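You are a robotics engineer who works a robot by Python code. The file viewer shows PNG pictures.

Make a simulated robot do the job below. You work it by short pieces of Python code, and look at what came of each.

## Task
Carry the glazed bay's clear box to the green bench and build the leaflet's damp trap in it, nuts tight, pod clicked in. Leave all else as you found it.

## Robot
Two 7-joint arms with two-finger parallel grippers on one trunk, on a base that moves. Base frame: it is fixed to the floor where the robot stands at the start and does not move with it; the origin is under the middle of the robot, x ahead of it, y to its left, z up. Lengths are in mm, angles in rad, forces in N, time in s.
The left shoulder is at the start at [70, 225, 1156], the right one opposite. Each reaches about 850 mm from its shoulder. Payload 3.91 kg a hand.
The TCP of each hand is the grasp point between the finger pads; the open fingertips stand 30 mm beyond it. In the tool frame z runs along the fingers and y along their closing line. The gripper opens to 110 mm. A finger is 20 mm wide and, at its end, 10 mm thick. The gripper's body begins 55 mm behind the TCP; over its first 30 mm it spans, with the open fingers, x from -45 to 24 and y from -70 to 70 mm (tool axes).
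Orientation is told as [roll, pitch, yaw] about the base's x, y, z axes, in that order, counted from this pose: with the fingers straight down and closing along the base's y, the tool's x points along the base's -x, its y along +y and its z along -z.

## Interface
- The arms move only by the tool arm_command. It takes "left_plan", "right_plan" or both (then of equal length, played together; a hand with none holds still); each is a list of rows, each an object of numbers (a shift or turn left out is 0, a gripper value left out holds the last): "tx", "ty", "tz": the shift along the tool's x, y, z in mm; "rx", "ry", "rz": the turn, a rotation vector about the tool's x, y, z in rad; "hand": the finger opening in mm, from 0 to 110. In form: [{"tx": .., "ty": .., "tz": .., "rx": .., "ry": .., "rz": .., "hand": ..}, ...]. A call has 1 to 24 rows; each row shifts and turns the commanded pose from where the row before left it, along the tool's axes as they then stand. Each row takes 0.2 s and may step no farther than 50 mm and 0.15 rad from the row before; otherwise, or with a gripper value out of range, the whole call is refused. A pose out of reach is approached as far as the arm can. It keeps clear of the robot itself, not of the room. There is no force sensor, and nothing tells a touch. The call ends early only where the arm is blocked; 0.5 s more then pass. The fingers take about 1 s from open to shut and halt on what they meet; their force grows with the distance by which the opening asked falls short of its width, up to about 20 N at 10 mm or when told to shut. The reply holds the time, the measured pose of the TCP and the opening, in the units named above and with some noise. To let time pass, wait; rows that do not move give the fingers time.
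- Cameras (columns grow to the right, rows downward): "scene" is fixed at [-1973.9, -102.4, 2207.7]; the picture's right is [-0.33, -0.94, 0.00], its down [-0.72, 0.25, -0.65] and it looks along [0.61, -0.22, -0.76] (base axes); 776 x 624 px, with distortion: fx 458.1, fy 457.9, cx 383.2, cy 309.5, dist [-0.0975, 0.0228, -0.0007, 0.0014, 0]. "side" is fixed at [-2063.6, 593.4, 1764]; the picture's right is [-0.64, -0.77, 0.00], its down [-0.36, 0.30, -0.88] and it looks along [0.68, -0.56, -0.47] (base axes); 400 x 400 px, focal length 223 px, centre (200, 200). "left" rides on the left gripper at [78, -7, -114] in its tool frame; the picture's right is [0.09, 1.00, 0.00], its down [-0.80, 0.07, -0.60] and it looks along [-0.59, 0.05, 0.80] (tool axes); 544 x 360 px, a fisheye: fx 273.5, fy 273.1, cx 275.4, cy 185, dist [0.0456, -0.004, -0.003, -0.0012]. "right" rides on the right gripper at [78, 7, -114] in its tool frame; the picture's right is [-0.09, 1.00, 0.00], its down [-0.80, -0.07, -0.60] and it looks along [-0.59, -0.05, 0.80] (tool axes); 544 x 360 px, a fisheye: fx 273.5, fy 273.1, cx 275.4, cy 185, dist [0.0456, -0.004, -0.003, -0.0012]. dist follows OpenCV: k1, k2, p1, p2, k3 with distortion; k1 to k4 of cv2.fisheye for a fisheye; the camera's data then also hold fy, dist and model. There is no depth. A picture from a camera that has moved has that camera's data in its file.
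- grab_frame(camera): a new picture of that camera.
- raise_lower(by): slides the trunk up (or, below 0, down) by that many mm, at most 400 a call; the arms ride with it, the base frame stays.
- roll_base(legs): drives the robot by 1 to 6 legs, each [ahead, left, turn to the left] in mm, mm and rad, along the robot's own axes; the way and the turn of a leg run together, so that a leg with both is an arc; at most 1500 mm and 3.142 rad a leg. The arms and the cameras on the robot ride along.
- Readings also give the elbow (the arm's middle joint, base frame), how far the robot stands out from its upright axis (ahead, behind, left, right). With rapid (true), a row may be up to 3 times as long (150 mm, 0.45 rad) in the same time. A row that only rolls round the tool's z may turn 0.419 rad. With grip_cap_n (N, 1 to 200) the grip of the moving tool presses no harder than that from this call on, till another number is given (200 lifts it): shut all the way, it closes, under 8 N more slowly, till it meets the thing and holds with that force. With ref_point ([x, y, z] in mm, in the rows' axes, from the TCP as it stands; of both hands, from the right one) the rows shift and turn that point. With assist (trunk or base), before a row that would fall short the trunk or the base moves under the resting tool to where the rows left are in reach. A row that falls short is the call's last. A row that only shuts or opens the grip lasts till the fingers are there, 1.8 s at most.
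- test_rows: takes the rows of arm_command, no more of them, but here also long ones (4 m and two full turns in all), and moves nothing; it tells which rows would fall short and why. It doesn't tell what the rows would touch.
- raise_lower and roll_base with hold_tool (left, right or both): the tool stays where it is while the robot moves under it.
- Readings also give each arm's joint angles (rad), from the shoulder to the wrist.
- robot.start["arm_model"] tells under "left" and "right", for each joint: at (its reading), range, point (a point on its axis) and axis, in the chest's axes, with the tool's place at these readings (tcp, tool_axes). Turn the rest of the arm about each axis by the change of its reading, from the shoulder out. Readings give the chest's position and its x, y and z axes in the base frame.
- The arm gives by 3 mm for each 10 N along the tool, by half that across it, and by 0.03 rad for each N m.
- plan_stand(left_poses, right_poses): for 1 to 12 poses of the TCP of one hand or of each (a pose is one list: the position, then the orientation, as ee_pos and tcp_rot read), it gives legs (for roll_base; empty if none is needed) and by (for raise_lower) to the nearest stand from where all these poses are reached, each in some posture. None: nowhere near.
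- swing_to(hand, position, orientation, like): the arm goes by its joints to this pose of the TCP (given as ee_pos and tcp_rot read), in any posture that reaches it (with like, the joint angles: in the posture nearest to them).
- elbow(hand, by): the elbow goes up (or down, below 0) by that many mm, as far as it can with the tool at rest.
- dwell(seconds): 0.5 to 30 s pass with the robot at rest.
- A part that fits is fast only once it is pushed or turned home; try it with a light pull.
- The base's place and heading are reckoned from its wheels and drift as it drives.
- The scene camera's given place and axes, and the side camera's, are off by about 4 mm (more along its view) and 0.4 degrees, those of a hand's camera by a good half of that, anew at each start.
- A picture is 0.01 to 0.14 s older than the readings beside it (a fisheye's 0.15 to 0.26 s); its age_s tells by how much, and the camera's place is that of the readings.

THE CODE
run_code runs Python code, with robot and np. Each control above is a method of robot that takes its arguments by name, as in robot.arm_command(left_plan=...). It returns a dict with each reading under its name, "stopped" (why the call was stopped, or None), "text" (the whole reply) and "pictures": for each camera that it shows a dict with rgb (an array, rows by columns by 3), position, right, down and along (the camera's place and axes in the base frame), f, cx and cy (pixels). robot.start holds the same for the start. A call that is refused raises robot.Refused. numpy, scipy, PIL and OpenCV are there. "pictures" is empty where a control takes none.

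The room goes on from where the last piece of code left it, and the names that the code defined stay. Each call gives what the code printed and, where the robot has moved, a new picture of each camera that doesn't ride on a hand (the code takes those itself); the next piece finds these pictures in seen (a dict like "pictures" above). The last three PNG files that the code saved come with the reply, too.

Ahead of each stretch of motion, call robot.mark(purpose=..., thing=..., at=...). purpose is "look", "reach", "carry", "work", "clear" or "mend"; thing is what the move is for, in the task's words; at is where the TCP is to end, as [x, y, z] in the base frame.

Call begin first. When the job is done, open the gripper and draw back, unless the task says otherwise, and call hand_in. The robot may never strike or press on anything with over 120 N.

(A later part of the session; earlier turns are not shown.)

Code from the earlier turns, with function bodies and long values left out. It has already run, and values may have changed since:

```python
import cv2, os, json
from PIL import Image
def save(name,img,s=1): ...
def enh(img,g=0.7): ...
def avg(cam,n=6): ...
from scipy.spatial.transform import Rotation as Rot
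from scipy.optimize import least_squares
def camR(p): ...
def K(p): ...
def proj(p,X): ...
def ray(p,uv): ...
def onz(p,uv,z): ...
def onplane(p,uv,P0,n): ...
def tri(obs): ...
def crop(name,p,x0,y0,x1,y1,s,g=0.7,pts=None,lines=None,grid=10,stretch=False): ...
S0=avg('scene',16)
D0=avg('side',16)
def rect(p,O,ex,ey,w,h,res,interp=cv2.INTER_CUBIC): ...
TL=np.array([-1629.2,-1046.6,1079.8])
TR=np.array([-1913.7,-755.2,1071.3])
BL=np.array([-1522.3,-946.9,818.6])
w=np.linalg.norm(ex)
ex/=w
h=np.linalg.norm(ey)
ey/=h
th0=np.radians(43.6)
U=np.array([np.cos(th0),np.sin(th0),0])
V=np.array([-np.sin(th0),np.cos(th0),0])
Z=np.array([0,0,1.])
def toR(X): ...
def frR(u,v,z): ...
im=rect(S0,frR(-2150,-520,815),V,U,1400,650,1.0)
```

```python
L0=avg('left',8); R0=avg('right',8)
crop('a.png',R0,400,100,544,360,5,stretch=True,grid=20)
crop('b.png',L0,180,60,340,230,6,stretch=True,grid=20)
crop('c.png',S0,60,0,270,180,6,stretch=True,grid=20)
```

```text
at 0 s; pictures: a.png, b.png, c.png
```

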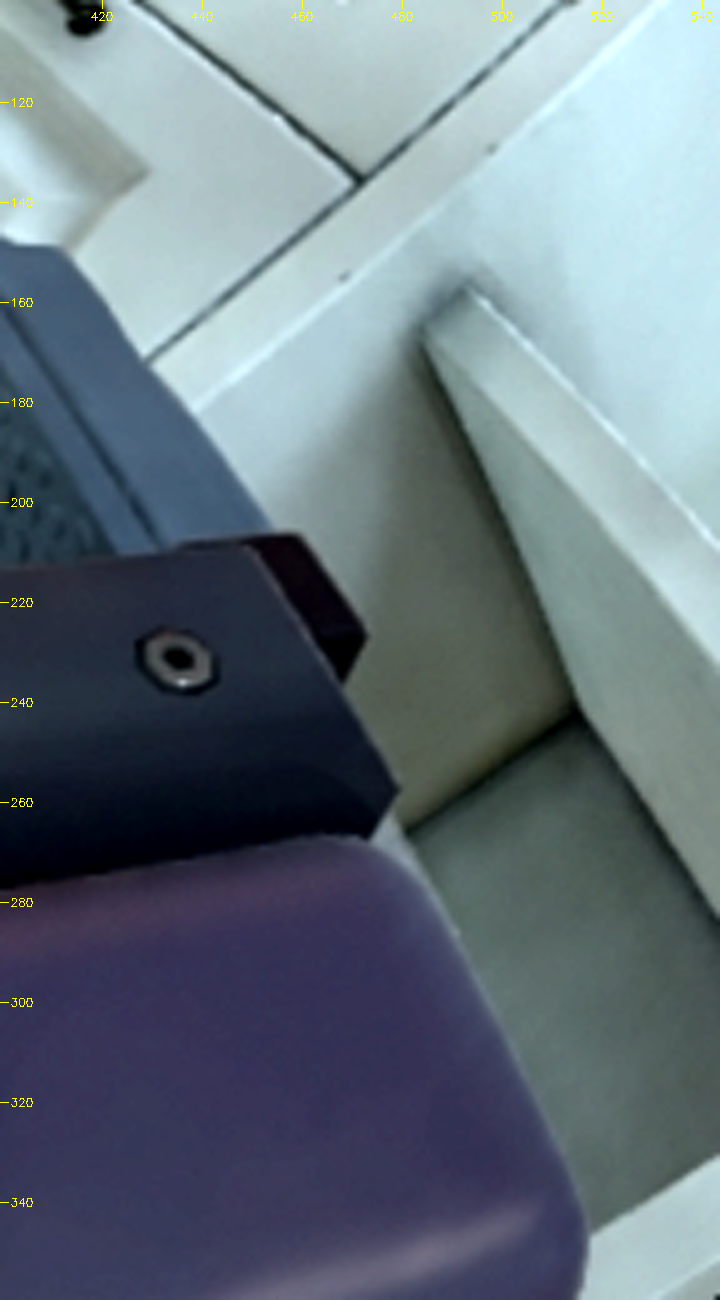

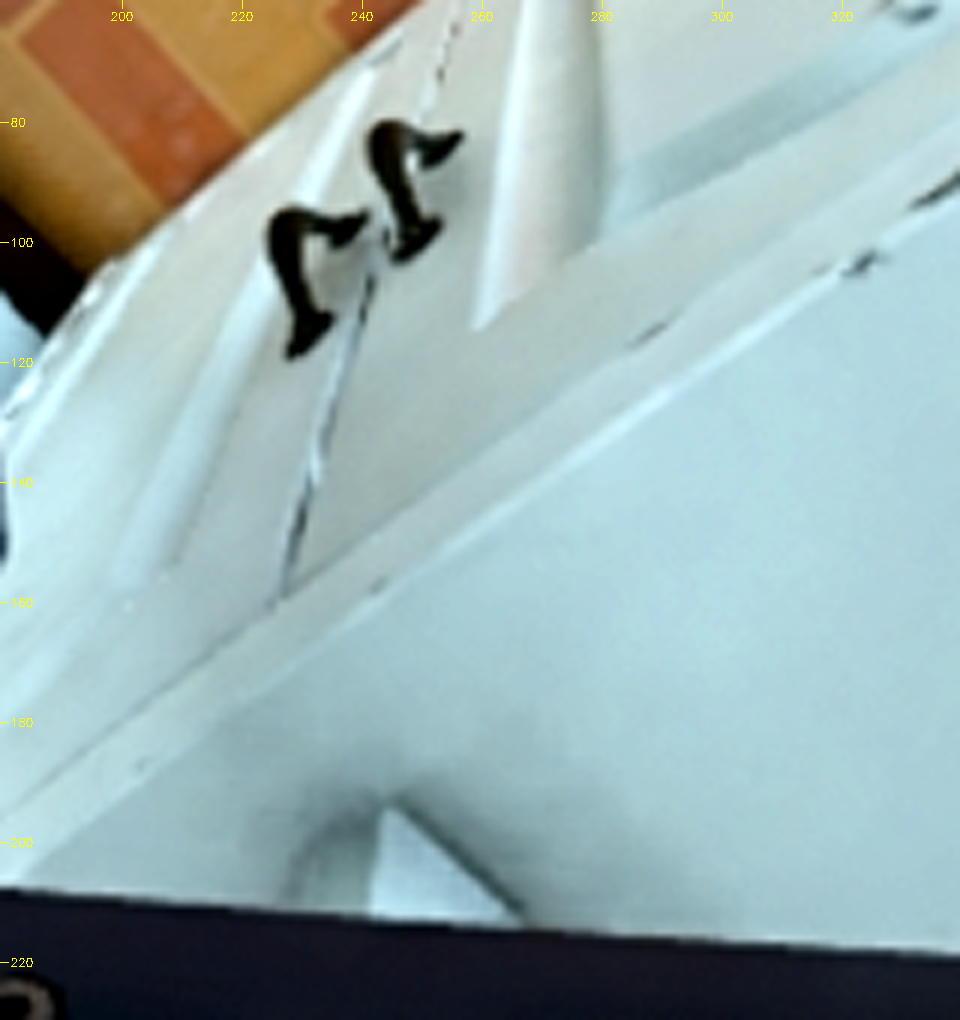

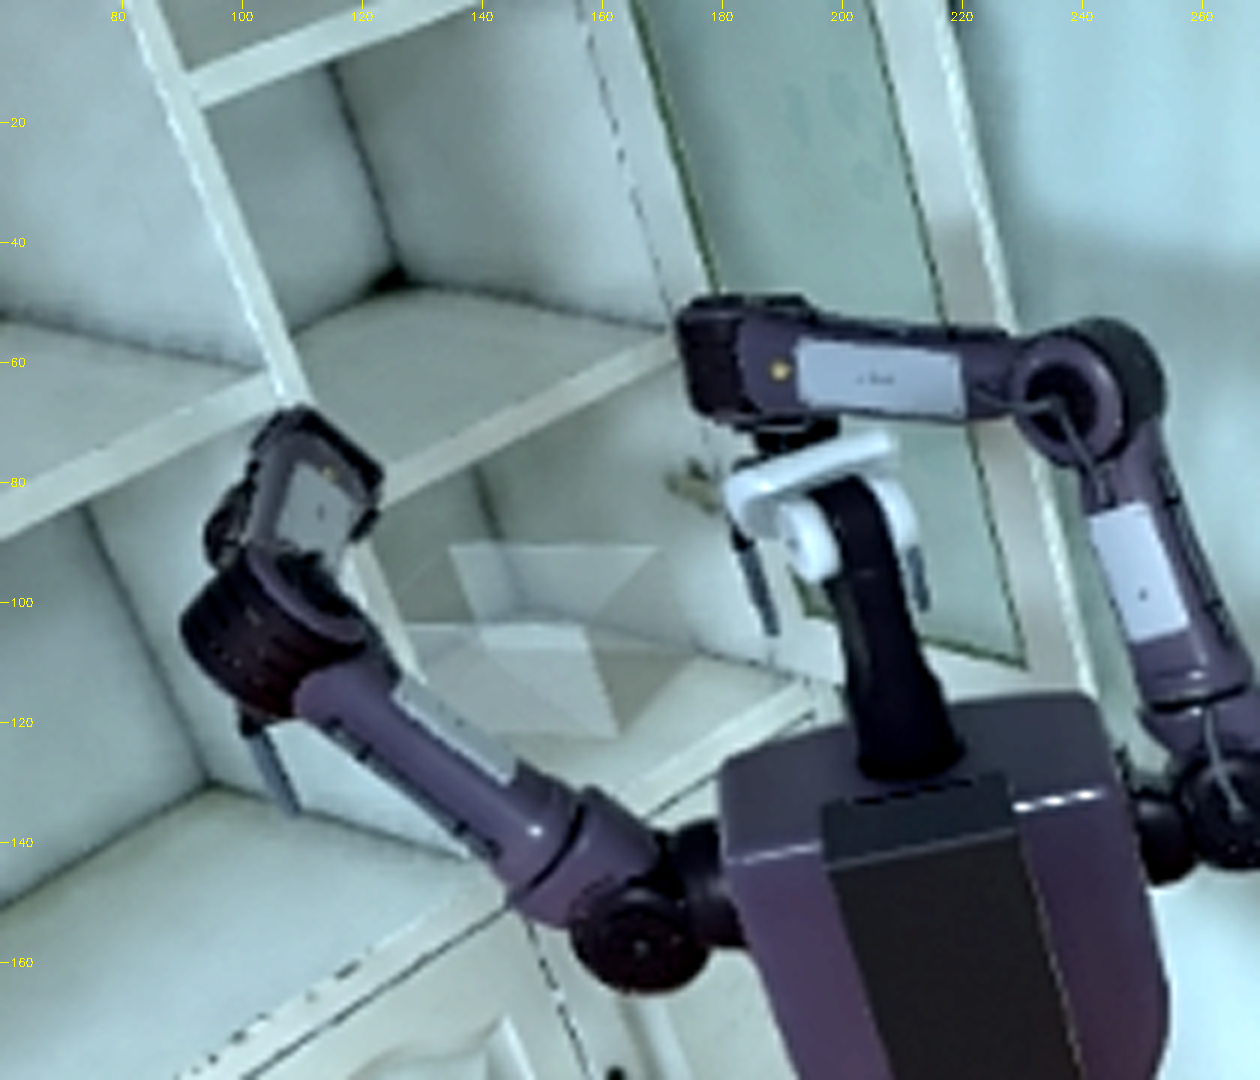

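```python
X,e=tri([(R0,(493,156.5)),(L0,(245,193))]); print('part foot',toR(X),e)
X,e=tri([(R0,(493,156.5)),(L0,(245,193)),(S0,(138,142.5))]); print('part foot',toR(X),e)
X,e=tri([(R0,(471.5,136)),(L0,(227,159.5))]); print('gap',toR(X),e)
X,e=tri([(R0,(471.5,136)),(L0,(227,159.5)),(S0,(146.8,149.5))]); print('gap',toR(X),e)
X,e=tri([(R0,(468.5,155)),(L0,(242.5,157.5))]); print('chip',toR(X),e)
zc=985
for zc in (985,1000):
  print(zc)
  print('part back inner',toR(onz(R0,[(515.5,242),(484,165)],zc)))
  print('counter edge',toR(onz(R0,[(440,182),(530,101)],zc)),toR(onz(L0,[(185,205),(300,116)],zc)))
  print('scene',toR(onz(S0,[(94,130.5),(138,142.5),(147,102),(192,112.5),(162.7,122.3),(174.7,108.3),(141,108)],zc)))
def boxc(x,zb):
    cu,cv_,a,Lx,Wy,H=x
    e1=np.cos(a)*U+np.sin(a)*V; e2=-np.sin(a)*U+np.cos(a)*V; C=frR(cu,cv_,zb)
    return {(i,j,k):C+i*Lx/2*e1+j*Wy/2*e2+k*H*Z for i in(-1,1) for j in (-1,1) for k in (0,1)}
obs={(1,1,1):(134.3,90.5),(1,-1,1):(169.3,90.5),(-1,-1,1):(157,103.7),(-1,-1,0):(162.7,122.3),(1,-1,0):(174.7,108.3),(1,1,0):(141,108)}
def res(x,zb):
    c=boxc(x,zb); return np.concatenate([proj(S0,c[k])[0]-v for k,v in obs.items()])
for zb in (985,1000):
    r=least_squares(res,[850,-250,-0.7,200,160,100],args=(zb,)); print(zb,r.x,np.degrees(r.x[2]),r.fun)
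    print({k:toR(v).round() for k,v in boxc(r.x,zb).items() if k[2]==1})
```

```text
part foot [ 672.7  -55.9 1005.1] [array([-0.1, -0.5]), array([0. , 0.7])]
part foot [ 663.6  -61.2 1011.4] [array([-1.6,  0.1]), array([-8.3,  1.4]), array([-2.4,  0.8])]
gap [637.2 -63.  961.3] [array([-0.1, -1.1]), array([0. , 1.5])]
gap [627.2 -69.2 971.1] [array([-1.6, -0. ]), array([-9.4,  2.8]), array([-2.7,  1.3])]
chip [672.8 -72.2 938.9] [array([ -0.3, -11.1]), array([-1.4, 14.6])]
985
part back inner [[1074.6  -77.5  985. ]
 [ 700.3  -74.6  985. ]]
counter edge [[ 657.7 -167.6  985. ]
 [ 651.2   73.3  985. ]] [[ 642.9 -153.4  985. ]
 [ 637.9   59.2  985. ]]
scene [[1067.8  -93.7  985. ]
 [ 705.1 -102.7  985. ]
 [1050.  -486.8  985. ]
 [ 672.9 -493.   985. ]
 [ 749.  -330.1  985. ]
 [ 814.4 -492.1  985. ]
 [1021.3 -411.4  985. ]]
1000
part back inner [[1041.5  -81.3 1000. ]
 [ 682.1  -78.5 1000. ]]
counter edge [[ 641.3 -167.7 1000. ]
 [ 635.    63.5 1000. ]] [[ 637.1 -140.1 1000. ]
 [ 632.3   61.9 1000. ]]
scene [[1036.3  -76.8 1000. ]
 [ 678.   -85.7 1000. ]
 [1018.7 -465.  1000. ]
 [ 646.2 -471.2 1000. ]
 [ 721.4 -310.3 1000. ]
 [ 786.  -470.2 1000. ]
 [ 990.3 -390.6 1000. ]]
985 [ 884.8 -371.7   -1.2  172.4  222.9  109.3] -68.1886732392033 [ 0.   0.  -0.1 -0.  -0.4  0.1  0.3 -0.2  0.2 -0.  -0.   0.1]
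{(-1, -1, 1): array([ 749., -333., 1094.]), (-1, 1, 1): array([ 956., -250., 1094.]), (1, -1, 1): array([ 813., -493., 1094.]), (1, 1, 1): array([1020., -410., 1094.])}
1000 [ 855.6 -351.3   -1.2  170.3  220.2  107.9] -68.18867332986409 [ 0.   0.  -0.1 -0.  -0.4  0.1  0.3 -0.2  0.2 -0.  -0.   0.1]
{(-1, -1, 1): array([ 722., -313., 1108.]), (-1, 1, 1): array([ 926., -231., 1108.]), (1, -1, 1): array([ 785., -471., 1108.]), (1, 1, 1): array([ 989., -389., 1108.])}
at 0 s; pictures: none, as the robot has not moved
```

```python
AM=robot.start['arm_model']
def Rtool(rpy):
    return Rot.from_euler('xyz',rpy).as_matrix()@np.diag([-1.,1,-1])
def rpy_of(Rm): return Rot.from_matrix(Rm@np.diag([-1.,1,-1])).as_euler('xyz')
def fk(side,q):
    m=AM[side]; Rm=np.eye(3); t=np.zeros(3); pts=[]; axs=[]
    for i in range(7):
        p=Rm@np.array(m['point'][i])+t; a=Rm@np.array(m['axis'][i]); a/=np.linalg.norm(a)
        pts.append(p); axs.append(a)
        Ri=Rot.from_rotvec(a*(q[i]-m['at'][i])).as_matrix()
        Rm=Ri@Rm; t=Ri@(t-p)+p
    return Rm@np.array(m['tcp'])+t, Rm@np.array(m['tool_axes']).T, np.array(pts), np.array(axs)
st=robot.start
Rc=np.array(st['chest axes']).T; 
for s in('left','right'):
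    p,Rm,pts,axs=fk(s,st[s+'_joint angles']); print(Rc@p+st['chest position'],st[s+'_ee_pos'],rpy_of(Rc@Rm)*1000, Rc@pts[3]+st['chest position'])
    p,Rm,pts,axs=fk(s,np.zeros(7)); print('zero',p,Rm.round(2)); print(pts); print(axs.round(2))
# shelf
print('shelf front bottom',toR(onplane(S0,[(124,84),(172,60.5)],frR(678,0,0),U)))
print('shelf front top',toR(onplane(S0,[(124,79),(171,55.5)],frR(678,0,0),U)))
print('open shelf bottom',toR(onplane(S0,[(60,89),(103,66.5)],frR(678,0,0),U)))
print('shelf R cam',toR(onplane(R0,[(518,345),(543,331)],frR(678,0,0),U)))
print('door outer', tri([(S0,(230.5,110.5)),(D0,(92,148.5))]))
for uv in [(230.5,110.5),(192.5,102),(242,115),(218,0)]:
    print(uv,toR(onplane(S0,[uv],frR(0,-475,0),V)))
print('door R cam', toR(onplane(R0,[(182,173),(260,222),(193,213)],frR(0,0,1003),Z)))
```

```text
[ 378.1  447.  1169.9] [381.0, 450.3, 1167.9] [ 1.7 -1.8 -0.6] [  82.3  394.8 1403.2]
zero [  69.2  224.3 -849.2] [[-1.  0.  0.]
 [-0.  1.  0.]
 [-0.  0. -1.]]
[[  66.8  152.7    0.7]
 [  66.8  222.7    0.8]
 [  67.   222.9  -89.3]
 [  87.6  223.3 -299.2]
 [  68.5  223.8 -584.2]
 [  68.6  224.  -659.2]
 [  68.8  224.  -714.2]]
[[ 0. -1. -0.]
 [ 1. -0.  0.]
 [-0. -0.  1.]
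 [-0. -1. -0.]
 [ 1. -0.  0.]
 [-0. -1. -0.]
 [-0. -0.  1.]]
[ 370.4   34.6 1247.4] [373.8, 37.4, 1247.3] [ 1.9 -0.8  1.5] [ 161.3 -185.3 1439.3]
zero [  69.  -225.4 -850. ] [[-1.  0.  0.]
 [ 0.  1.  0.]
 [-0.  0. -1.]]
[[  66.8 -157.3    0.1]
 [  66.8 -227.3    0. ]
 [  67.  -227.1  -90. ]
 [  87.6 -226.6 -299.9]
 [  68.3 -226.  -585. ]
 [  68.5 -225.8 -660. ]
 [  68.7 -225.7 -715. ]]
[[ 0. -1. -0.]
 [-1. -0. -0.]
 [ 0.  0. -1.]
 [-0. -1. -0.]
 [-1.  0. -0.]
 [-0. -1. -0.]
 [ 0.  0. -1.]]
shelf front bottom [[ 678.  -136.8 1296.8]
 [ 678.  -468.  1293.1]]
shelf front top [[ 678.  -147.2 1317.8]
 [ 678.  -471.4 1318.4]]
open shelf bottom [[ 678.   179.5 1403.1]
 [ 678.   -64.3 1410.2]]
shelf R cam [[ 678.  -190.1 1300.3]
 [ 678.  -152.2 1302. ]]
door outer (array([ 677.2,  -93.5, 1050.9]), [array([-4.6, -4.2]), array([2.5, 1.9])])
(230.5, 110.5) [[ 335.6 -475.  1070.1]]
(192.5, 102) [[ 620.  -475.  1066.5]]
(242, 115) [[ 257.5 -475.  1059.7]]
(218, 0) [[ 249.4 -475.  1622.8]]
door R cam [[ 289.7 -452.9 1003. ]
 [ 454.7 -451.5 1003. ]
 [ 349.8 -517.1 1003. ]]
at 0 s; pictures: none, as the robot has not moved
```

```python
def ik(side,P,Rm,q0,w=0.0,qref=None,iters=60):
    lo,hi=np.array(AM[side]['range']).T; q=np.clip(np.array(q0,float),lo+.01,hi-.01)
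    for it in range(iters):
        p,R_,pts,axs=fk(side,q)
        e=np.r_[(P-p)/300,Rot.from_matrix(Rm@R_.T).as_rotvec()]
        if np.linalg.norm(e)<2e-4: return q,True
        J=np.r_[(np.cross(axs,p-pts)/300).T,axs.T]
        free=np.ones(7)
        for k in range(3):
            Jf=J*free; dq=Jf.T@np.linalg.solve(Jf@Jf.T+1e-3*np.eye(6),e)
            bad=((q<=lo+.011)&(dq<0))|((q>=hi-.011)&(dq>0))
            if not bad.any(): break
            free[bad]=0
        s=min(1,0.4/max(np.abs(dq).max(),1e-9)); q=np.clip(q+s*dq,lo+.01,hi-.01)
    return q,False
def Rz(a): return Rot.from_euler('z',a).as_matrix()
def toolR(head,tilt,roll=0):
    # head: heading of the approach in the base frame; tilt: fingers below horizontal; camera under/behind the hand at roll 0
    z=np.array([np.cos(head)*np.cos(tilt),np.sin(head)*np.cos(tilt),-np.sin(tilt)])
    y=np.array([-np.sin(head),np.cos(head),0]); x=np.cross(y,z)
    return np.stack([x,y,z],1)@Rz(roll)
def chest(bx,by,hd,zc): return np.array([bx,by,zc])+Rz(hd)@np.array([5,4,0.]),Rz(hd)
def sols(side,P,Rm,base,n=40,seed=0):
    c,Rc=chest(*base); rng=np.random.default_rng(seed); lo,hi=np.array(AM[side]['range']).T; out=[]
    for i in range(n):
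        q,ok=ik(side,Rc.T@(P-c),Rc.T@Rm,rng.uniform(lo,hi)*0.8)
        if ok:
            pts=fk(side,q)[2]@Rc.T+c; out.append((q,pts,np.minimum(q-lo,hi-q).min()))
    return out
ang=np.radians(21.8); eL=np.cos(ang)*U+np.sin(ang)*V; eW=-np.sin(ang)*U+np.cos(ang)*V
Cb=frR(856,-327,1000)
G=Cb+85*eW-12*eL+96*Z; RG=toolR(th0+ang,np.radians(40))
print(toR(G),G)
np.set_printoptions(precision=2)
for bu,bv,hd,zc in [(60,0,43.6,1156),(100,-50,50,1300),(100,-60,43.6,1400),(0,0,20,1300)]:
    b=frR(bu,bv,0); print('base',bu,bv,hd,zc)
    ss=sols('right',G,RG,(b[0],b[1],np.radians(hd),zc),n=25)
    ss.sort(key=lambda s:toR(s[1][3])[1])
    for q,pts,m in ss[::2]: print(q,'elb',toR(pts[3]).round(),'j5',toR(pts[4]).round(),'j6',toR(pts[5]).round(),round(m,2))
```

```text
[ 813.3 -252.5 1096. ] [ 763.1  378.  1096. ]
base 60 0 43.6 1156
[ 1.91  0.75 -1.8   1.17 -0.79  0.14  1.75] elb [ 353. -413. 1230.] j5 [ 620. -318. 1264.] j6 [ 678. -307. 1218.] 0.67
[ 2.23  0.61 -2.46  1.25 -0.37  0.33  2.14] elb [ 340. -385. 1300.] j5 [ 612. -311. 1254.] j6 [ 678. -307. 1218.] 0.11
[-0.88  2.56  0.62  1.25 -0.32  0.34  2.19] elb [ 340. -380. 1307.] j5 [ 612. -311. 1252.] j6 [ 678. -307. 1218.] 0.01
[ 1.2   0.37 -0.1   0.99 -1.31 -0.87  0.93] elb [ 401. -330. 1074.] j5 [ 641. -371. 1223.] j6 [ 678. -307. 1218.] 0.16
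[ 1.13  0.08  0.4   1.06 -1.15 -1.33  0.47] elb [ 410. -254. 1045.] j5 [ 639. -358. 1180.] j6 [ 678. -307. 1218.] 0.32
[ 1.06 -0.15  0.5   1.25 -0.33 -1.51 -0.38] elb [ 401. -188. 1027.] j5 [ 623. -299. 1168.] j6 [ 678. -307. 1218.] 0.25
[ 1.36 -0.29  0.68  1.03  1.21 -1.27 -1.91] elb [ 420. -150. 1112.] j5 [ 652. -244. 1251.] j6 [ 678. -307. 1218.] 0.11
[ 1.41 -0.3   0.76  1.01  1.25 -1.21 -1.99] elb [ 421. -146. 1124.] j5 [ 652. -248. 1257.] j6 [ 678. -307. 1218.] 0.1
[ 1.62 -0.36  1.18  0.99  1.31 -0.87 -2.28] elb [ 418. -135. 1179.] j5 [ 650. -271. 1278.] j6 [ 678. -307. 1218.] 0.04
base 100 -50 50 1300
[ 1.7   1.02 -1.86  1.57 -0.55 -0.16  1.8 ] elb [ 394. -489. 1317.] j5 [ 632. -338. 1268.] j6 [ 678. -307. 1218.] 0.7
[-1.13  2.22  0.82  1.59 -0.37 -0.09  1.99] elb [ 401. -473. 1370.] j5 [ 629. -333. 1268.] j6 [ 678. -307. 1218.] 0.02
[ 0.82  0.83 -0.55  1.5  -0.95 -0.5   1.3 ] elb [ 384. -459. 1169.] j5 [ 638. -360. 1253.] j6 [ 678. -307. 1218.] 0.51
[ 0.62  0.03  0.44  1.49 -1.03 -1.21  0.38] elb [ 387. -259. 1068.] j5 [ 630. -354. 1185.] j6 [ 678. -307. 1218.] 0.43
[ 0.63 -0.    0.46  1.49 -0.99 -1.24  0.32] elb [ 387. -250. 1068.] j5 [ 629. -350. 1182.] j6 [ 678. -307. 1218.] 0.4
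[ 2.01 -0.34  2.3   1.52  0.89 -0.42 -2.99] elb [ 450. -149. 1412.] j5 [ 646. -315. 1285.] j6 [ 678. -307. 1218.] 0.01
[ 0.76 -0.39  0.59  1.57  0.53 -1.36 -1.32] elb [ 390. -137. 1108.] j5 [ 630. -249. 1214.] j6 [ 678. -307. 1218.] 0.01
base 100 -60 43.6 1400
[ 1.1   0.76 -1.28  1.33 -0.53 -0.29  1.4 ] elb [ 380. -476. 1301.] j5 [ 633. -348. 1262.] j6 [ 678. -307. 1218.] 0.93
[ 0.8   0.64 -0.76  1.31 -0.67 -0.45  1.08] elb [ 362. -450. 1238.] j5 [ 632. -356. 1250.] j6 [ 678. -307. 1218.] 0.8
[ 0.74  0.58 -0.63  1.3  -0.7  -0.5   0.99] elb [ 357. -438. 1221.] j5 [ 631. -358. 1245.] j6 [ 678. -307. 1218.] 0.77
[ 0.52 -0.12  0.31  1.33 -0.52 -1.03 -0.14] elb [ 336. -253. 1150.] j5 [ 609. -324. 1194.] j6 [ 678. -307. 1218.] 0.28
[ 0.53 -0.2   0.38  1.34 -0.42 -1.07 -0.32] elb [ 337. -230. 1154.] j5 [ 608. -313. 1194.] j6 [ 678. -307. 1218.] 0.2
[ 1.83 -0.35  2.5   1.31  0.66 -0.43 -2.97] elb [ 453. -193. 1458.] j5 [ 646. -314. 1286.] j6 [ 678. -307. 1218.] 0.03
[ 0.58 -0.37  0.53  1.36 -0.14 -1.12 -0.73] elb [ 342. -185. 1173.] j5 [ 608. -286. 1201.] j6 [ 678. -307. 1218.] 0.04
base 0 0 20 1300
at 0 s; pictures: none, as the robot has not moved
```

```python
def show_path(side,q0,q1,base,n=9):
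    c,Rc=chest(*base)
    p0=fk(side,q0)[0]; p1=fk(side,q1)[0]
    for t in np.linspace(0,1,n):
        q=q0+(q1-q0)*t; p,Rm,pts,_=fk(side,q); d=p-p0; e=(p1-p0)/np.linalg.norm(p1-p0); dev=np.linalg.norm(d-e*np.clip(d@e,0,np.linalg.norm(p1-p0)))
        print(round(t,2),'tcp',toR(Rc@p+c).round(),'elb',toR(Rc@pts[3]+c).round(),'j6',toR(Rc@pts[5]+c).round(),'dev',round(dev))
q0=np.array(st['right_joint angles'])
b=frR(60,40,0); base=(b[0],b[1],np.radians(40),1250)
ss=sols('right',G,RG,base,n=40); ss.sort(key=lambda s:s[0][0])
for q,pts,m in ss[::2]: print(q,'elb',toR(pts[3]).round(),'j5',toR(pts[4]).round(),round(m,2))
Pp=frR(560,-230,1165)
print('pre')
ss=sols('right',Pp,RG,base,n=40); ss.sort(key=lambda s:s[0][0])
for q,pts,m in ss[::2]: print(q,'elb',toR(pts[3]).round(),'j5',toR(pts[4]).round(),round(m,2))
show_path('right',q0,ss[2][0],base)
```

```text
[-1.14  2.55  0.72  1.16 -0.24  0.29  2.06] elb [ 346. -360. 1343.] j5 [ 614. -312. 1257.] 0.01
[-1.14  2.55  0.72  1.16 -0.23  0.29  2.06] elb [ 346. -359. 1344.] j5 [ 614. -312. 1257.] 0.01
[-1.13  2.56  0.7   1.16 -0.22  0.29  2.08] elb [ 346. -358. 1346.] j5 [ 614. -312. 1256.] 0.01
[ 0.96 -0.16  0.57  1.15 -0.33 -1.35 -0.52] elb [ 374. -165. 1095.] j5 [ 615. -293. 1180.] 0.24
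[ 0.97  0.1   0.33  1.   -0.94 -1.13  0.23] elb [ 372. -238. 1099.] j5 [ 622. -346. 1188.] 0.5
[ 0.99  0.17  0.23  0.98 -1.02 -1.04  0.37] elb [ 371. -258. 1104.] j5 [ 624. -354. 1196.] 0.45
[ 1.08  0.43 -0.29  0.94 -1.09 -0.63  0.8 ] elb [ 362. -323. 1138.] j5 [ 628. -360. 1234.] 0.37
[ 1.18 -0.33  0.77  1.07  0.75 -1.25 -1.65] elb [ 395. -122. 1154.] j5 [ 638. -246. 1238.] 0.08
[ 1.23 -0.34  0.83  1.04  0.83 -1.21 -1.76] elb [ 398. -120. 1166.] j5 [ 642. -247. 1245.] 0.07
[ 1.24 -0.34  0.85  1.03  0.86 -1.2  -1.79] elb [ 399. -119. 1170.] j5 [ 643. -248. 1248.] 0.06
[ 1.27  0.62 -0.86  0.99 -0.99 -0.25  1.13] elb [ 352. -365. 1188.] j5 [ 628. -345. 1259.] 0.48
[ 1.35 -0.35  1.02  0.99  0.99 -1.08 -2.  ] elb [ 405. -117. 1197.] j5 [ 647. -254. 1262.] 0.05
[ 1.41  0.69 -1.18  1.02 -0.89 -0.08  1.31] elb [ 348. -378. 1219.] j5 [ 626. -334. 1265.] 0.58
[ 1.75  0.71 -1.87  1.11 -0.59  0.17  1.69] elb [ 343. -383. 1287.] j5 [ 620. -316. 1265.] 0.7
pre
[-1.14  1.72  1.45  2.21 -0.96 -0.09  1.95] elb [ 158. -484. 1274.] j5 [ 375. -310. 1337.] 0.01
[-1.13  1.72  1.44  2.21 -0.96 -0.09  1.95] elb [ 158. -484. 1274.] j5 [ 375. -310. 1337.] 0.02
[-0.23  1.88  0.42  2.23 -0.71 -0.01  2.04] elb [ 140. -472. 1343.] j5 [ 372. -306. 1336.] 0.28
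[-0.19  1.91  0.36  2.23 -0.67 -0.    2.05] elb [ 138. -470. 1352.] j5 [ 372. -306. 1335.] 0.28
[-0.14  1.97  0.28  2.24 -0.61  0.01  2.08] elb [ 136. -463. 1368.] j5 [ 371. -305. 1335.] 0.28
[ 0.51 -0.3   0.28  2.25  0.32 -2.   -0.95] elb [ 280. -114. 1008.] j5 [ 403. -233. 1237.] 0.01
[ 0.53 -0.37  0.35  2.25  0.17 -1.99 -0.89] elb [ 283.  -94. 1017.] j5 [ 401. -236. 1235.] 0.02
[ 0.72  1.07 -0.17  2.16 -1.44 -0.28  1.82] elb [ 212. -455. 1152.] j5 [ 384. -322. 1337.] 0.02
[ 0.74  1.12 -0.22  2.17 -1.39 -0.26  1.83] elb [ 205. -462. 1164.] j5 [ 383. -321. 1337.] 0.08
[ 1.11  1.36 -0.72  2.2  -1.13 -0.15  1.9 ] elb [ 174. -482. 1229.] j5 [ 378. -314. 1338.] 0.32
[ 2.04  1.42 -1.74  2.21 -0.96 -0.08  1.95] elb [ 157. -484. 1275.] j5 [ 375. -310. 1337.] 0.3
[ 2.56  1.38 -2.3   2.22 -0.86 -0.05  1.99] elb [ 150. -482. 1302.] j5 [ 374. -308. 1337.] 0.27
[ 2.67 -0.39  2.43  2.19  1.14 -0.15  2.74] elb [ 264.  -95. 1496.] j5 [ 380. -307. 1343.] 0.01
[ 2.78  1.33 -2.55  2.23 -0.79 -0.03  2.01] elb [ 144. -478. 1322.] j5 [ 373. -307. 1336.] 0.01
0.0 tcp [ 433.   53. 1343.] elb [ 210. -154. 1534.] j6 [ 433.   52. 1533.] dev 0
0.12 tcp [ 405.   98. 1289.] elb [ 326. -226. 1463.] j6 [ 469.   47. 1461.] dev 76
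0.25 tcp [ 414.   95. 1300.] elb [ 383. -297. 1340.] j6 [ 506.  -21. 1419.] dev 63
0.38 tcp [ 477.   27. 1300.] elb [ 361. -360. 1212.] j6 [ 539. -144. 1357.] dev 33
0.5 tcp [ 539.  -94. 1253.] elb [ 275. -413. 1129.] j6 [ 523. -281. 1282.] dev 38
0.62 tcp [ 554. -224. 1193.] elb [ 173. -452. 1118.] j6 [ 462. -382. 1245.] dev 21
0.75 tcp [ 541. -312. 1169.] elb [ 106. -477. 1169.] j6 [ 413. -415. 1263.] dev 84
0.88 tcp [ 545. -315. 1172.] elb [ 104. -487. 1238.] j6 [ 410. -374. 1292.] dev 87
1.0 tcp [ 560. -230. 1165.] elb [ 158. -484. 1274.] j6 [ 425. -284. 1287.] dev 0
at 0 s; pictures: none, as the robot has not moved
```

```python
def ikb(side,P,Rm,base,qs):
    c,Rc=chest(*base); q,ok=ik(side,Rc.T@(P-c),Rc.T@Rm,qs); return q,ok,toR(fk(side,q)[2]@Rc.T+c)
for (bu,bv,hd,zc) in [(80,40,42,1380),(80,20,48,1340)]:
    b=frR(bu,bv,0); base=(b[0],b[1],np.radians(hd),zc)
    q,ok,pts=ikb('right',G,RG,base,[0.7,0.1,0.3,1.2,-0.8,-1,0.2]); print('G',q,ok,pts[3:6].round())
    Pp=frR(580,-235,1165)
    q,ok,pts=ikb('right',Pp,RG,base,[0.2,0.1,0.3,2.0,-0.8,-1.5,0.2]); print('pre',q,ok,pts[3:6].round())
    show_path('right',q0,q,base,11)
```

```text
G [ 0.69  0.14  0.31  1.07 -0.82 -0.91  0.11] True [[ 348. -239. 1165.]
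 [ 613. -340. 1203.]
 [ 678. -307. 1218.]]
pre [ 0.27 -0.37  0.31  2.19  0.94 -1.76 -1.67] True [[ 242.  -86. 1113.]
 [ 432. -215. 1284.]
 [ 445. -289. 1287.]]
0.0 tcp [ 453.   66. 1473.] elb [ 237. -148. 1664.] j6 [ 452.   65. 1663.] dev 0
0.1 tcp [ 450.  147. 1387.] elb [ 303. -140. 1632.] j6 [ 448.  139. 1576.] dev 118
0.2 tcp [ 391.  254. 1346.] elb [ 358. -132. 1586.] j6 [ 403.  193. 1526.] dev 235
0.3 tcp [ 302.  347. 1393.] elb [ 400. -125. 1528.] j6 [ 349.  216. 1522.] dev 329
0.4 tcp [ 248.  378. 1528.] elb [ 427. -119. 1463.] j6 [ 316.  203. 1558.] dev 377
0.5 tcp [ 291.  323. 1685.] elb [ 437. -113. 1392.] j6 [ 326.  154. 1604.] dev 370
0.6 tcp [ 427.  194. 1767.] elb [ 430. -107. 1321.] j6 [ 376.   75. 1627.] dev 321
0.7 tcp [ 587.   35. 1712.] elb [ 405. -102. 1254.] j6 [ 443.  -22. 1602.] dev 276
0.8 tcp [ 683. -105. 1540.] elb [ 364.  -97. 1194.] j6 [ 495. -125. 1522.] dev 262
0.9 tcp [ 673. -194. 1332.] elb [ 309.  -92. 1146.] j6 [ 500. -217. 1406.] dev 157
1.0 tcp [ 580. -235. 1165.] elb [ 242.  -86. 1113.] j6 [ 445. -289. 1287.] dev 0
G [ 0.66  0.15  0.45  1.26 -0.96 -1.05  0.23] True [[ 368. -234. 1118.]
 [ 619. -346. 1194.]
 [ 678. -307. 1218.]]
pre [ 0.26 -0.37  0.4   2.34  0.58 -1.82 -1.31] True [[ 253.  -89. 1072.]
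 [ 421. -223. 1261.]
 [ 445. -289. 1287.]]
0.0 tcp [ 448.   85. 1433.] elb [ 256. -151. 1624.] j6 [ 447.   84. 1623.] dev 0
0.1 tcp [ 433.  159. 1343.] elb [ 320. -135. 1592.] j6 [ 431.  155. 1533.] dev 117
0.2 tcp [ 364.  252. 1298.] elb [ 374. -122. 1546.] j6 [ 377.  201. 1481.] dev 230
0.3 tcp [ 264.  331. 1337.] elb [ 415. -110. 1488.] j6 [ 317.  214. 1478.] dev 322
0.4 tcp [ 200.  358. 1462.] elb [ 442. -102. 1423.] j6 [ 282.  195. 1513.] dev 370
0.5 tcp [ 232.  315. 1619.] elb [ 451.  -95. 1352.] j6 [ 292.  144. 1561.] dev 366
0.6 tcp [ 367.  207. 1715.] elb [ 444.  -91. 1281.] j6 [ 344.   68. 1587.] dev 318
0.7 tcp [ 537.   65. 1685.] elb [ 418.  -88. 1213.] j6 [ 417.  -23. 1568.] dev 268
0.8 tcp [ 655.  -72. 1534.] elb [ 377.  -88. 1153.] j6 [ 475. -120. 1497.] dev 254
0.9 tcp [ 666. -175. 1334.] elb [ 320.  -88. 1104.] j6 [ 489. -212. 1393.] dev 157
1.0 tcp [ 580. -235. 1165.] elb [ 253.  -89. 1072.] j6 [ 445. -289. 1287.] dev 0
at 0 s; pictures: none, as the robot has not moved
```

```python
r=robot.test_rows(right_plan=[{'tx':-100,'ty':-200,'tz':100}]); print(r)
r=robot.plan_stand(right_poses=[list(G)+list(rpy_of(RG))]); print(r)
def family(side,P,Rm,base,qs,step=0.06,n=120):
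    c,Rc=chest(*base); Pc=Rc.T@(P-c); Rr=Rc.T@Rm
    q,ok=ik(side,Pc,Rr,qs); lo,hi=np.array(AM[side]['range']).T
    if not ok: return []
    out=[q]
    for sgn in(1,-1):
        qq=q.copy(); prev=None; lst=[]
        for i in range(n):
            p,R_,pts,axs=fk(side,qq); J=np.r_[(np.cross(axs,p-pts)/300).T,axs.T]; nv=np.linalg.svd(J)[2][-1]
            if prev is None: nv=nv*np.sign(nv[2])*sgn
            elif nv@prev<0: nv=-nv
            prev=nv; qn=qq+step*nv
            if (qn<lo+.02).any() or (qn>hi-.02).any(): break
            qq,ok=ik(side,Pc,Rr,qn)
            if not ok: break
            lst.append(qq)
        out=(out+lst) if sgn==1 else (lst[::-1]+out)
    return out
def path_stats(side,q0,q1,base):
    c,Rc=chest(*base); p0=fk(side,q0)[0]; p1=fk(side,q1)[0]; e=(p1-p0)/np.linalg.norm(p1-p0); D=[];T=[];E=[];W=[]
    for t in np.linspace(0,1,25):
        p,Rm,pts,_=fk(side,q0+(q1-q0)*t); d=p-p0; D.append(np.linalg.norm(d-e*np.clip(d@e,0,np.linalg.norm(p1-p0)))); T.append(toR(Rc@p+c)); E.append(toR(Rc@pts[3]+c)); W.append(toR(Rc@pts[5]+c))
    T=np.array(T);E=np.array(E);W=np.array(W)
    return 'dev %d tcp umax %d vmin %d zmin %d | elb vmin %d | wr vmin %d'%(max(D),T[:,0].max(),T[:,1].min(),T[:,2].min(),E[:,1].min(),W[:,1].min())
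for (bu,bv,hd,zc) in [(0,60,43.6,1330),(0,40,43.6,1250)]:
    b=frR(bu,bv,0); base=(b[0],b[1],np.radians(hd),zc); c,Rc=chest(*base)
    Pp=frR(570,-240,1165)
    F=family('right',Pp,RG,base,[1.1,0.8,-0.7,1.7,-1,-0.3,1.5])
    for q in F[::7]: print(q,toR(Rc@fk('right',q)[2][3]+c).round(),path_stats('right',q0,q,base))
    print()
```

```text
{'stopped': None, 'text': 'every row is in reach', 'every row is in reach': '', 'pictures': {}}
{'stopped': None, 'text': 'legs: [[225.0, 150.0, 0.0]]\nby: 0.0', 'legs': [[225.0, 150.0, 0.0]], 'by': 0.0, 'pictures': {}}
[ 2.43  1.35 -2.52  2.   -0.56 -0.08  1.79] [ 135. -453. 1379.] dev 91 tcp umax 581 vmin -240 zmin 1165 | elb vmin -453 | wr vmin -294
[ 2.17  1.4  -2.21  1.99 -0.63 -0.1   1.74] [ 134. -456. 1358.] dev 75 tcp umax 580 vmin -240 zmin 1165 | elb vmin -456 | wr vmin -294
[ 1.89  1.42 -1.9   1.99 -0.68 -0.11  1.72] [ 134. -457. 1343.] dev 72 tcp umax 579 vmin -240 zmin 1165 | elb vmin -457 | wr vmin -294
[ 1.61  1.43 -1.59  1.99 -0.72 -0.13  1.69] [ 134. -458. 1331.] dev 81 tcp umax 578 vmin -240 zmin 1164 | elb vmin -457 | wr vmin -294
[ 1.33  1.42 -1.28  1.98 -0.76 -0.14  1.67] [ 134. -457. 1320.] dev 92 tcp umax 577 vmin -240 zmin 1164 | elb vmin -457 | wr vmin -294
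[ 1.05  1.4  -0.98  1.98 -0.81 -0.16  1.65] [ 135. -456. 1306.] dev 100 tcp umax 576 vmin -240 zmin 1164 | elb vmin -456 | wr vmin -294
[ 0.78  1.36 -0.67  1.97 -0.87 -0.19  1.61] [ 136. -454. 1287.] dev 105 tcp umax 575 vmin -240 zmin 1164 | elb vmin -453 | wr vmin -294
[ 0.55  1.25 -0.36  1.96 -0.98 -0.24  1.55] [ 140. -446. 1254.] dev 109 tcp umax 575 vmin -240 zmin 1164 | elb vmin -446 | wr vmin -294
[ 0.43  1.06 -0.1   1.93 -1.16 -0.35  1.46] [ 151. -424. 1203.] dev 112 tcp umax 577 vmin -240 zmin 1164 | elb vmin -423 | wr vmin -294
[ 0.41  0.82  0.09  1.9  -1.37 -0.49  1.36] [ 172. -383. 1151.] dev 114 tcp umax 580 vmin -240 zmin 1164 | elb vmin -382 | wr vmin -294

[ 2.65  1.24 -2.53  2.02 -0.7   0.02  1.96] [ 137. -463. 1338.] dev 74 tcp umax 571 vmin -240 zmin 1164 | elb vmin -463 | wr vmin -294
[ 2.41  1.31 -2.22  2.01 -0.81 -0.02  1.91] [ 142. -469. 1310.] dev 58 tcp umax 571 vmin -240 zmin 1165 | elb vmin -469 | wr vmin -294
[ 2.14  1.35 -1.91  2.   -0.88 -0.05  1.87] [ 147. -472. 1290.] dev 51 tcp umax 571 vmin -240 zmin 1165 | elb vmin -471 | wr vmin -294
[ 1.87  1.36 -1.6   1.99 -0.94 -0.07  1.85] [ 151. -472. 1273.] dev 57 tcp umax 571 vmin -240 zmin 1164 | elb vmin -472 | wr vmin -294
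[ 1.59  1.35 -1.29  1.98 -1.   -0.1   1.82] [ 156. -472. 1257.] dev 68 tcp umax 571 vmin -240 zmin 1164 | elb vmin -471 | wr vmin -294
[ 1.32  1.32 -0.98  1.98 -1.07 -0.13  1.79] [ 162. -470. 1238.] dev 76 tcp umax 571 vmin -240 zmin 1164 | elb vmin -469 | wr vmin -294
[ 1.07  1.26 -0.67  1.96 -1.16 -0.18  1.75] [ 171. -465. 1213.] dev 82 tcp umax 570 vmin -240 zmin 1164 | elb vmin -464 | wr vmin -294
[ 0.87  1.13 -0.38  1.94 -1.3  -0.27  1.69] [ 187. -451. 1177.] dev 86 tcp umax 570 vmin -240 zmin 1164 | elb vmin -451 | wr vmin -294
at 0 s; pictures: scene, side
```

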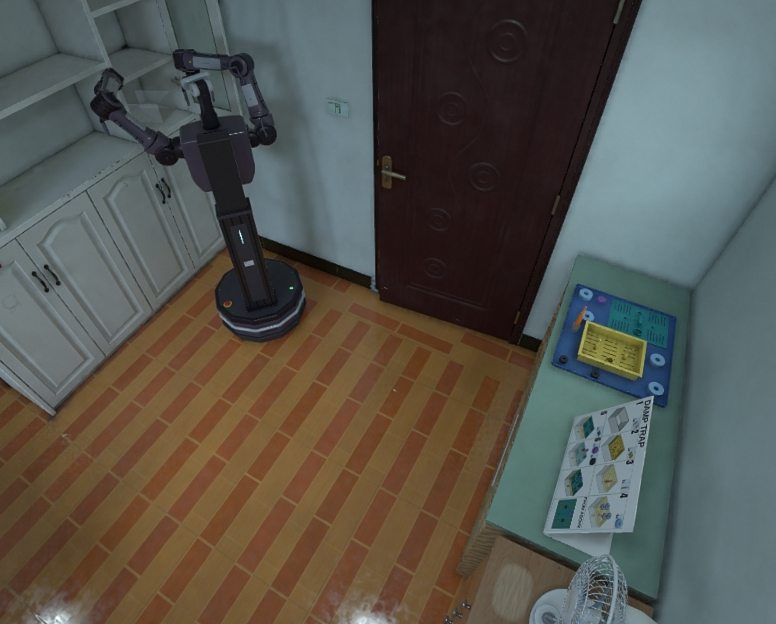

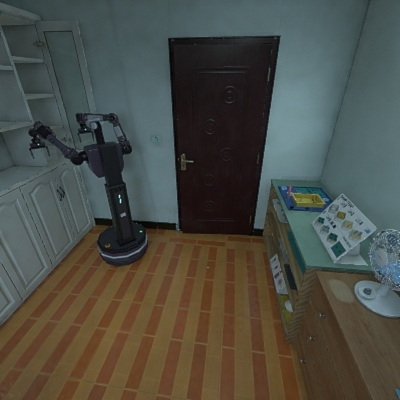

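```python
RG=toolR(th0+ang,np.radians(38))
for (bu,bv,hd,zc) in [(-40,60,43.6,1380),(-60,40,48,1330),(-80,30,45,1280)]:
    b=frR(bu,bv,0); base=(b[0],b[1],np.radians(hd),zc); c,Rc=chest(*base)
    Pp=frR(590,-240,1165)
    F=family('right',Pp,RG,base,[1.1,0.8,-0.7,1.7,-1,-0.3,1.5])
    for q in F[len(F)//2::5]: print(q,toR(Rc@fk('right',q)[2][3]+c).round(),path_stats('right',q0,q,base))
    print()
```

```text
[ 0.86  1.19 -0.85  1.73 -0.72 -0.21  1.43] [ 136. -436. 1307.] dev 128 tcp umax 595 vmin -240 zmin 1164 | elb vmin -435 | wr vmin -295
[ 0.7   1.12 -0.63  1.72 -0.8  -0.25  1.36] [ 136. -428. 1282.] dev 134 tcp umax 595 vmin -240 zmin 1164 | elb vmin -427 | wr vmin -295
[ 0.58  1.02 -0.42  1.71 -0.9  -0.32  1.28] [ 136. -415. 1253.] dev 140 tcp umax 597 vmin -240 zmin 1164 | elb vmin -414 | wr vmin -295
[ 0.49  0.89 -0.22  1.69 -1.   -0.4   1.18] [ 140. -394. 1220.] dev 145 tcp umax 599 vmin -240 zmin 1164 | elb vmin -393 | wr vmin -295
[ 0.45  0.74 -0.05  1.67 -1.11 -0.51  1.08] [ 147. -364. 1188.] dev 151 tcp umax 602 vmin -240 zmin 1164 | elb vmin -364 | wr vmin -295
[ 0.44  0.58  0.11  1.65 -1.22 -0.63  0.98] [ 157. -328. 1162.] dev 156 tcp umax 607 vmin -240 zmin 1164 | elb vmin -328 | wr vmin -295
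[ 0.46  0.41  0.25  1.62 -1.32 -0.77  0.87] [ 170. -288. 1144.] dev 162 tcp umax 611 vmin -240 zmin 1164 | elb vmin -287 | wr vmin -295
[ 0.5   0.25  0.4   1.6  -1.41 -0.92  0.77] [ 186. -245. 1136.] dev 171 tcp umax 617 vmin -239 zmin 1165 | elb vmin -245 | wr vmin -295

[ 1.11  1.28 -1.03  1.76 -0.78 -0.18  1.58] [ 146. -452. 1294.] dev 115 tcp umax 591 vmin -240 zmin 1164 | elb vmin -451 | wr vmin -295
[ 0.94  1.24 -0.8   1.75 -0.84 -0.21  1.53] [ 147. -448. 1276.] dev 121 tcp umax 591 vmin -240 zmin 1164 | elb vmin -448 | wr vmin -295
[ 0.78  1.18 -0.58  1.74 -0.92 -0.26  1.48] [ 149. -441. 1252.] dev 126 tcp umax 591 vmin -240 zmin 1164 | elb vmin -441 | wr vmin -295
[ 0.65  1.08 -0.37  1.73 -1.01 -0.33  1.4 ] [ 153. -429. 1223.] dev 130 tcp umax 591 vmin -240 zmin 1164 | elb vmin -429 | wr vmin -295
[ 0.57  0.95 -0.18  1.71 -1.12 -0.42  1.32] [ 160. -409. 1191.] dev 135 tcp umax 593 vmin -240 zmin 1164 | elb vmin -408 | wr vmin -295
[ 0.54  0.79 -0.01  1.69 -1.24 -0.54  1.23] [ 170. -380. 1159.] dev 140 tcp umax 594 vmin -240 zmin 1164 | elb vmin -379 | wr vmin -295
[ 0.54  0.63  0.14  1.66 -1.36 -0.67  1.14] [ 183. -344. 1133.] dev 145 tcp umax 597 vmin -240 zmin 1164 | elb vmin -344 | wr vmin -295

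[ 1.42  1.12 -1.22  1.64 -0.89 -0.15  1.63] [ 151. -450. 1265.] dev 97 tcp umax 589 vmin -240 zmin 1164 | elb vmin -449 | wr vmin -295
[ 1.26  1.08 -0.99  1.62 -0.96 -0.21  1.57] [ 155. -445. 1243.] dev 105 tcp umax 589 vmin -240 zmin 1164 | elb vmin -444 | wr vmin -295
[ 1.11  1.03 -0.77  1.61 -1.05 -0.27  1.5 ] [ 160. -437. 1219.] dev 113 tcp umax 589 vmin -240 zmin 1164 | elb vmin -436 | wr vmin -295
[ 0.99  0.94 -0.56  1.59 -1.14 -0.36  1.43] [ 167. -424. 1192.] dev 120 tcp umax 589 vmin -240 zmin 1164 | elb vmin -423 | wr vmin -295
[ 0.89  0.83 -0.35  1.57 -1.23 -0.46  1.35] [ 176. -404. 1164.] dev 128 tcp umax 590 vmin -240 zmin 1164 | elb vmin -403 | wr vmin -295
[ 0.83  0.7  -0.17  1.54 -1.34 -0.59  1.27] [ 187. -377. 1138.] dev 135 tcp umax 591 vmin -240 zmin 1164 | elb vmin -377 | wr vmin -295
[ 0.8   0.55  0.01  1.52 -1.44 -0.73  1.19] [ 199. -344. 1118.] dev 143 tcp umax 592 vmin -240 zmin 1164 | elb vmin -344 | wr vmin -295
at 0 s; pictures: none, as the robot has not moved
```

```python
ST=dict(robot.start); LOG=[]
def upd(r):
    global ST
    for k,v in r.items():
        if k not in('pictures',): ST[k]=v
    LOG.append({k:v for k,v in r.items() if k!='pictures'})
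    if r.get('stopped'): print('STOPPED:',r['stopped'])
    return r
def pose(side): return np.array(ST[side+'_ee_pos'],float),Rtool(ST[side+'_tcp_rot'])
def stat(sides=('left','right')):
    x,y,h=ST['robot x, y, heading']; print('t',ST['clock'],'base',toR([x,y,0])[:2],round(np.degrees(h-th0),1),'chest z',ST['chest position'][2],'out',ST['stands out'])
    for s in sides: print(s,'tcp',toR(ST[s+'_ee_pos']),'rpy',np.degrees(np.array(ST[s+'_tcp_rot'])-[0,0,th0]).round(1),'w',ST[s+'_width'],'elb',toR(ST[s+'_elbow']).round(),'q',np.array(ST[s+'_joint angles']))
def leg(p0,p1):
    # poses as (x,y,heading) in the base frame
    d=Rz(-p0[2])[:2,:2]@(np.array(p1[:2])-p0[:2]); t=p1[2]-p0[2]
    if abs(t)>1e-6:
        Vm=np.array([[np.sin(t),-(1-np.cos(t))],[1-np.cos(t),np.sin(t)]])/t; d=np.linalg.solve(Vm,d)
    return [float(d[0]),float(d[1]),float(t)]
def bpose(u,v,hdeg): b=frR(u,v,0); return np.array([b[0],b[1],th0+np.radians(hdeg)])
Pp=frR(600,-235,1165)
robot.mark(purpose='reach',thing='clear box',at=[float(a) for a in Pp])
l=leg(np.array(ST['robot x, y, heading']),bpose(-20,70,0)); print(l)
r=upd(robot.roll_base(legs=[l])); print(r['text'])
r=upd(robot.raise_lower(by=220)); stat()
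```

```text
[-43.009617724276936, 60.42681277751393, 0.7619635538695277]
clock: 2.9
left_ee_pos: [-86.3, 630.3, 1168.7]
left_tcp_rot: [-0.004, 0.002, 0.747]
left_width: 110.0
left_joint angles: [0.031, 2.538, 0.005, 1.686, -1.464, 0.963, 1.728]
left_elbow: [-270.9, 387.0, 1403.6]
right_ee_pos: [189.0, 321.4, 1247.2]
right_tcp_rot: [-0.003, 0.002, 0.747]
right_width: 109.8
right_joint angles: [2.864, -0.08, -2.073, 1.389, -1.463, 1.363, 2.738]
right_elbow: [184.8, 15.4, 1438.9]
trunk travel left (down, up): [-651.0, 289.0]
robot x, y, heading: [-64.5, 43.7, 0.747]
stands out: [426.0, 265.0, 521.0, 283.0]
chest position: [-61.1, 44.0, 1156.6]
chest axes: [[0.7341, 0.6791, -0.0026], [-0.6791, 0.7341, -0.0025], [0.0002, 0.0036, 1.0]]
t 6.2 base [-16.57  76.13] -0.8 chest z 1374.8 out [426.0, 265.0, 520.0, 282.0]
left tcp [ 369.99  515.55 1388.2 ] rpy [-0.1  0.1 -0.8] w 110.0 elb [  72.  461. 1623.] q [ 0.03  2.54  0.    1.68 -1.47  0.97  1.72]
right tcp [ 359.31  104.55 1466.7 ] rpy [-0.1  0.1 -0.8] w 109.8 elb [ 139. -114. 1660.] q [ 2.87 -0.09 -2.08  1.38 -1.47  1.38  2.72]
at 6 s; pictures: scene, side
```

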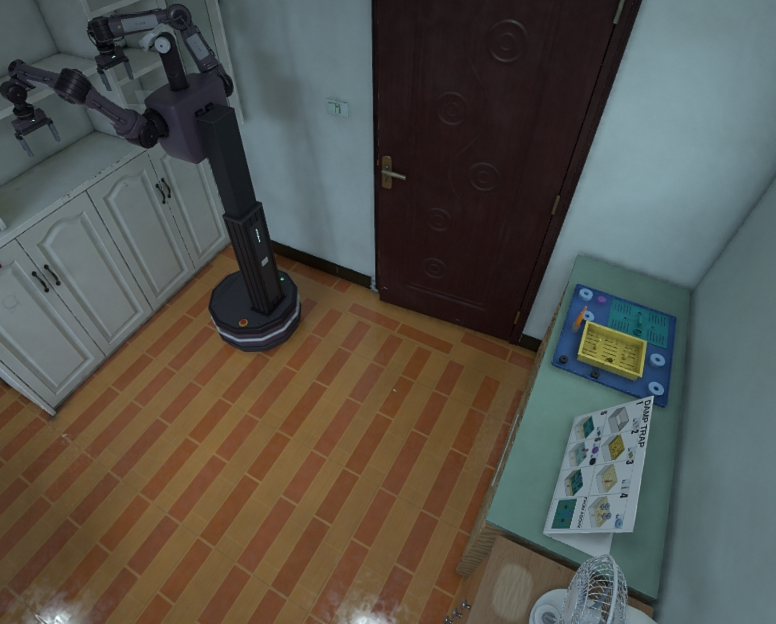

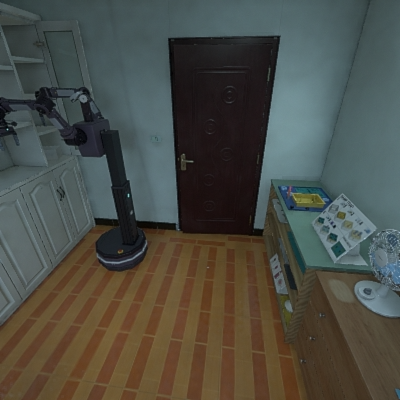

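```python
R1=avg('right',6); S1=avg('scene',8); D1=avg('side',8)
def curbase():
    x,y,h=ST['robot x, y, heading']; return (x,y,h,ST['chest position'][2])
q0=np.array(ST['right_joint angles']); base=curbase(); c,Rc=chest(*base)
F=family('right',Pp,RG,base,[1.1,0.8,-0.7,1.7,-1,-0.3,1.5])
for q in F[len(F)//2::4]: print(q,toR(Rc@fk('right',q)[2][3]+c).round(),path_stats('right',q0,q,base))
crop('a.png',R1,0,0,544,360,2,stretch=True,grid=50)
crop('b.png',D1,10,100,110,190,10,stretch=True)
```

```text
[ 0.91  1.24 -0.93  1.76 -0.7  -0.17  1.46] [ 145. -428. 1315.] dev 124 tcp umax 606 vmin -235 zmin 1164 | elb vmin -427 | wr vmin -290
[ 0.78  1.2  -0.75  1.76 -0.76 -0.2   1.41] [ 144. -424. 1298.] dev 128 tcp umax 606 vmin -235 zmin 1164 | elb vmin -423 | wr vmin -290
[ 0.66  1.14 -0.57  1.75 -0.82 -0.24  1.36] [ 144. -417. 1278.] dev 132 tcp umax 607 vmin -235 zmin 1164 | elb vmin -417 | wr vmin -290
[ 0.56  1.06 -0.4   1.74 -0.9  -0.29  1.3 ] [ 146. -407. 1254.] dev 136 tcp umax 608 vmin -235 zmin 1164 | elb vmin -407 | wr vmin -290
[ 0.49  0.96 -0.25  1.72 -0.99 -0.35  1.23] [ 149. -392. 1227.] dev 140 tcp umax 609 vmin -235 zmin 1164 | elb vmin -391 | wr vmin -290
[ 0.44  0.84 -0.11  1.71 -1.08 -0.43  1.15] [ 154. -371. 1200.] dev 144 tcp umax 612 vmin -235 zmin 1164 | elb vmin -370 | wr vmin -290
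[ 0.43  0.71  0.02  1.69 -1.18 -0.53  1.07] [ 162. -345. 1176.] dev 147 tcp umax 615 vmin -235 zmin 1164 | elb vmin -344 | wr vmin -290
[ 0.43  0.58  0.14  1.67 -1.27 -0.63  0.99] [ 172. -315. 1156.] dev 151 tcp umax 618 vmin -235 zmin 1164 | elb vmin -315 | wr vmin -290
[ 0.45  0.44  0.26  1.65 -1.36 -0.74  0.92] [ 185. -283. 1141.] dev 155 tcp umax 622 vmin -235 zmin 1164 | elb vmin -283 | wr vmin -290
[ 0.48  0.32  0.37  1.63 -1.45 -0.85  0.84] [ 199. -250. 1133.] dev 160 tcp umax 626 vmin -234 zmin 1164 | elb vmin -249 | wr vmin -290
at 6 s; pictures: a.png, b.png
```

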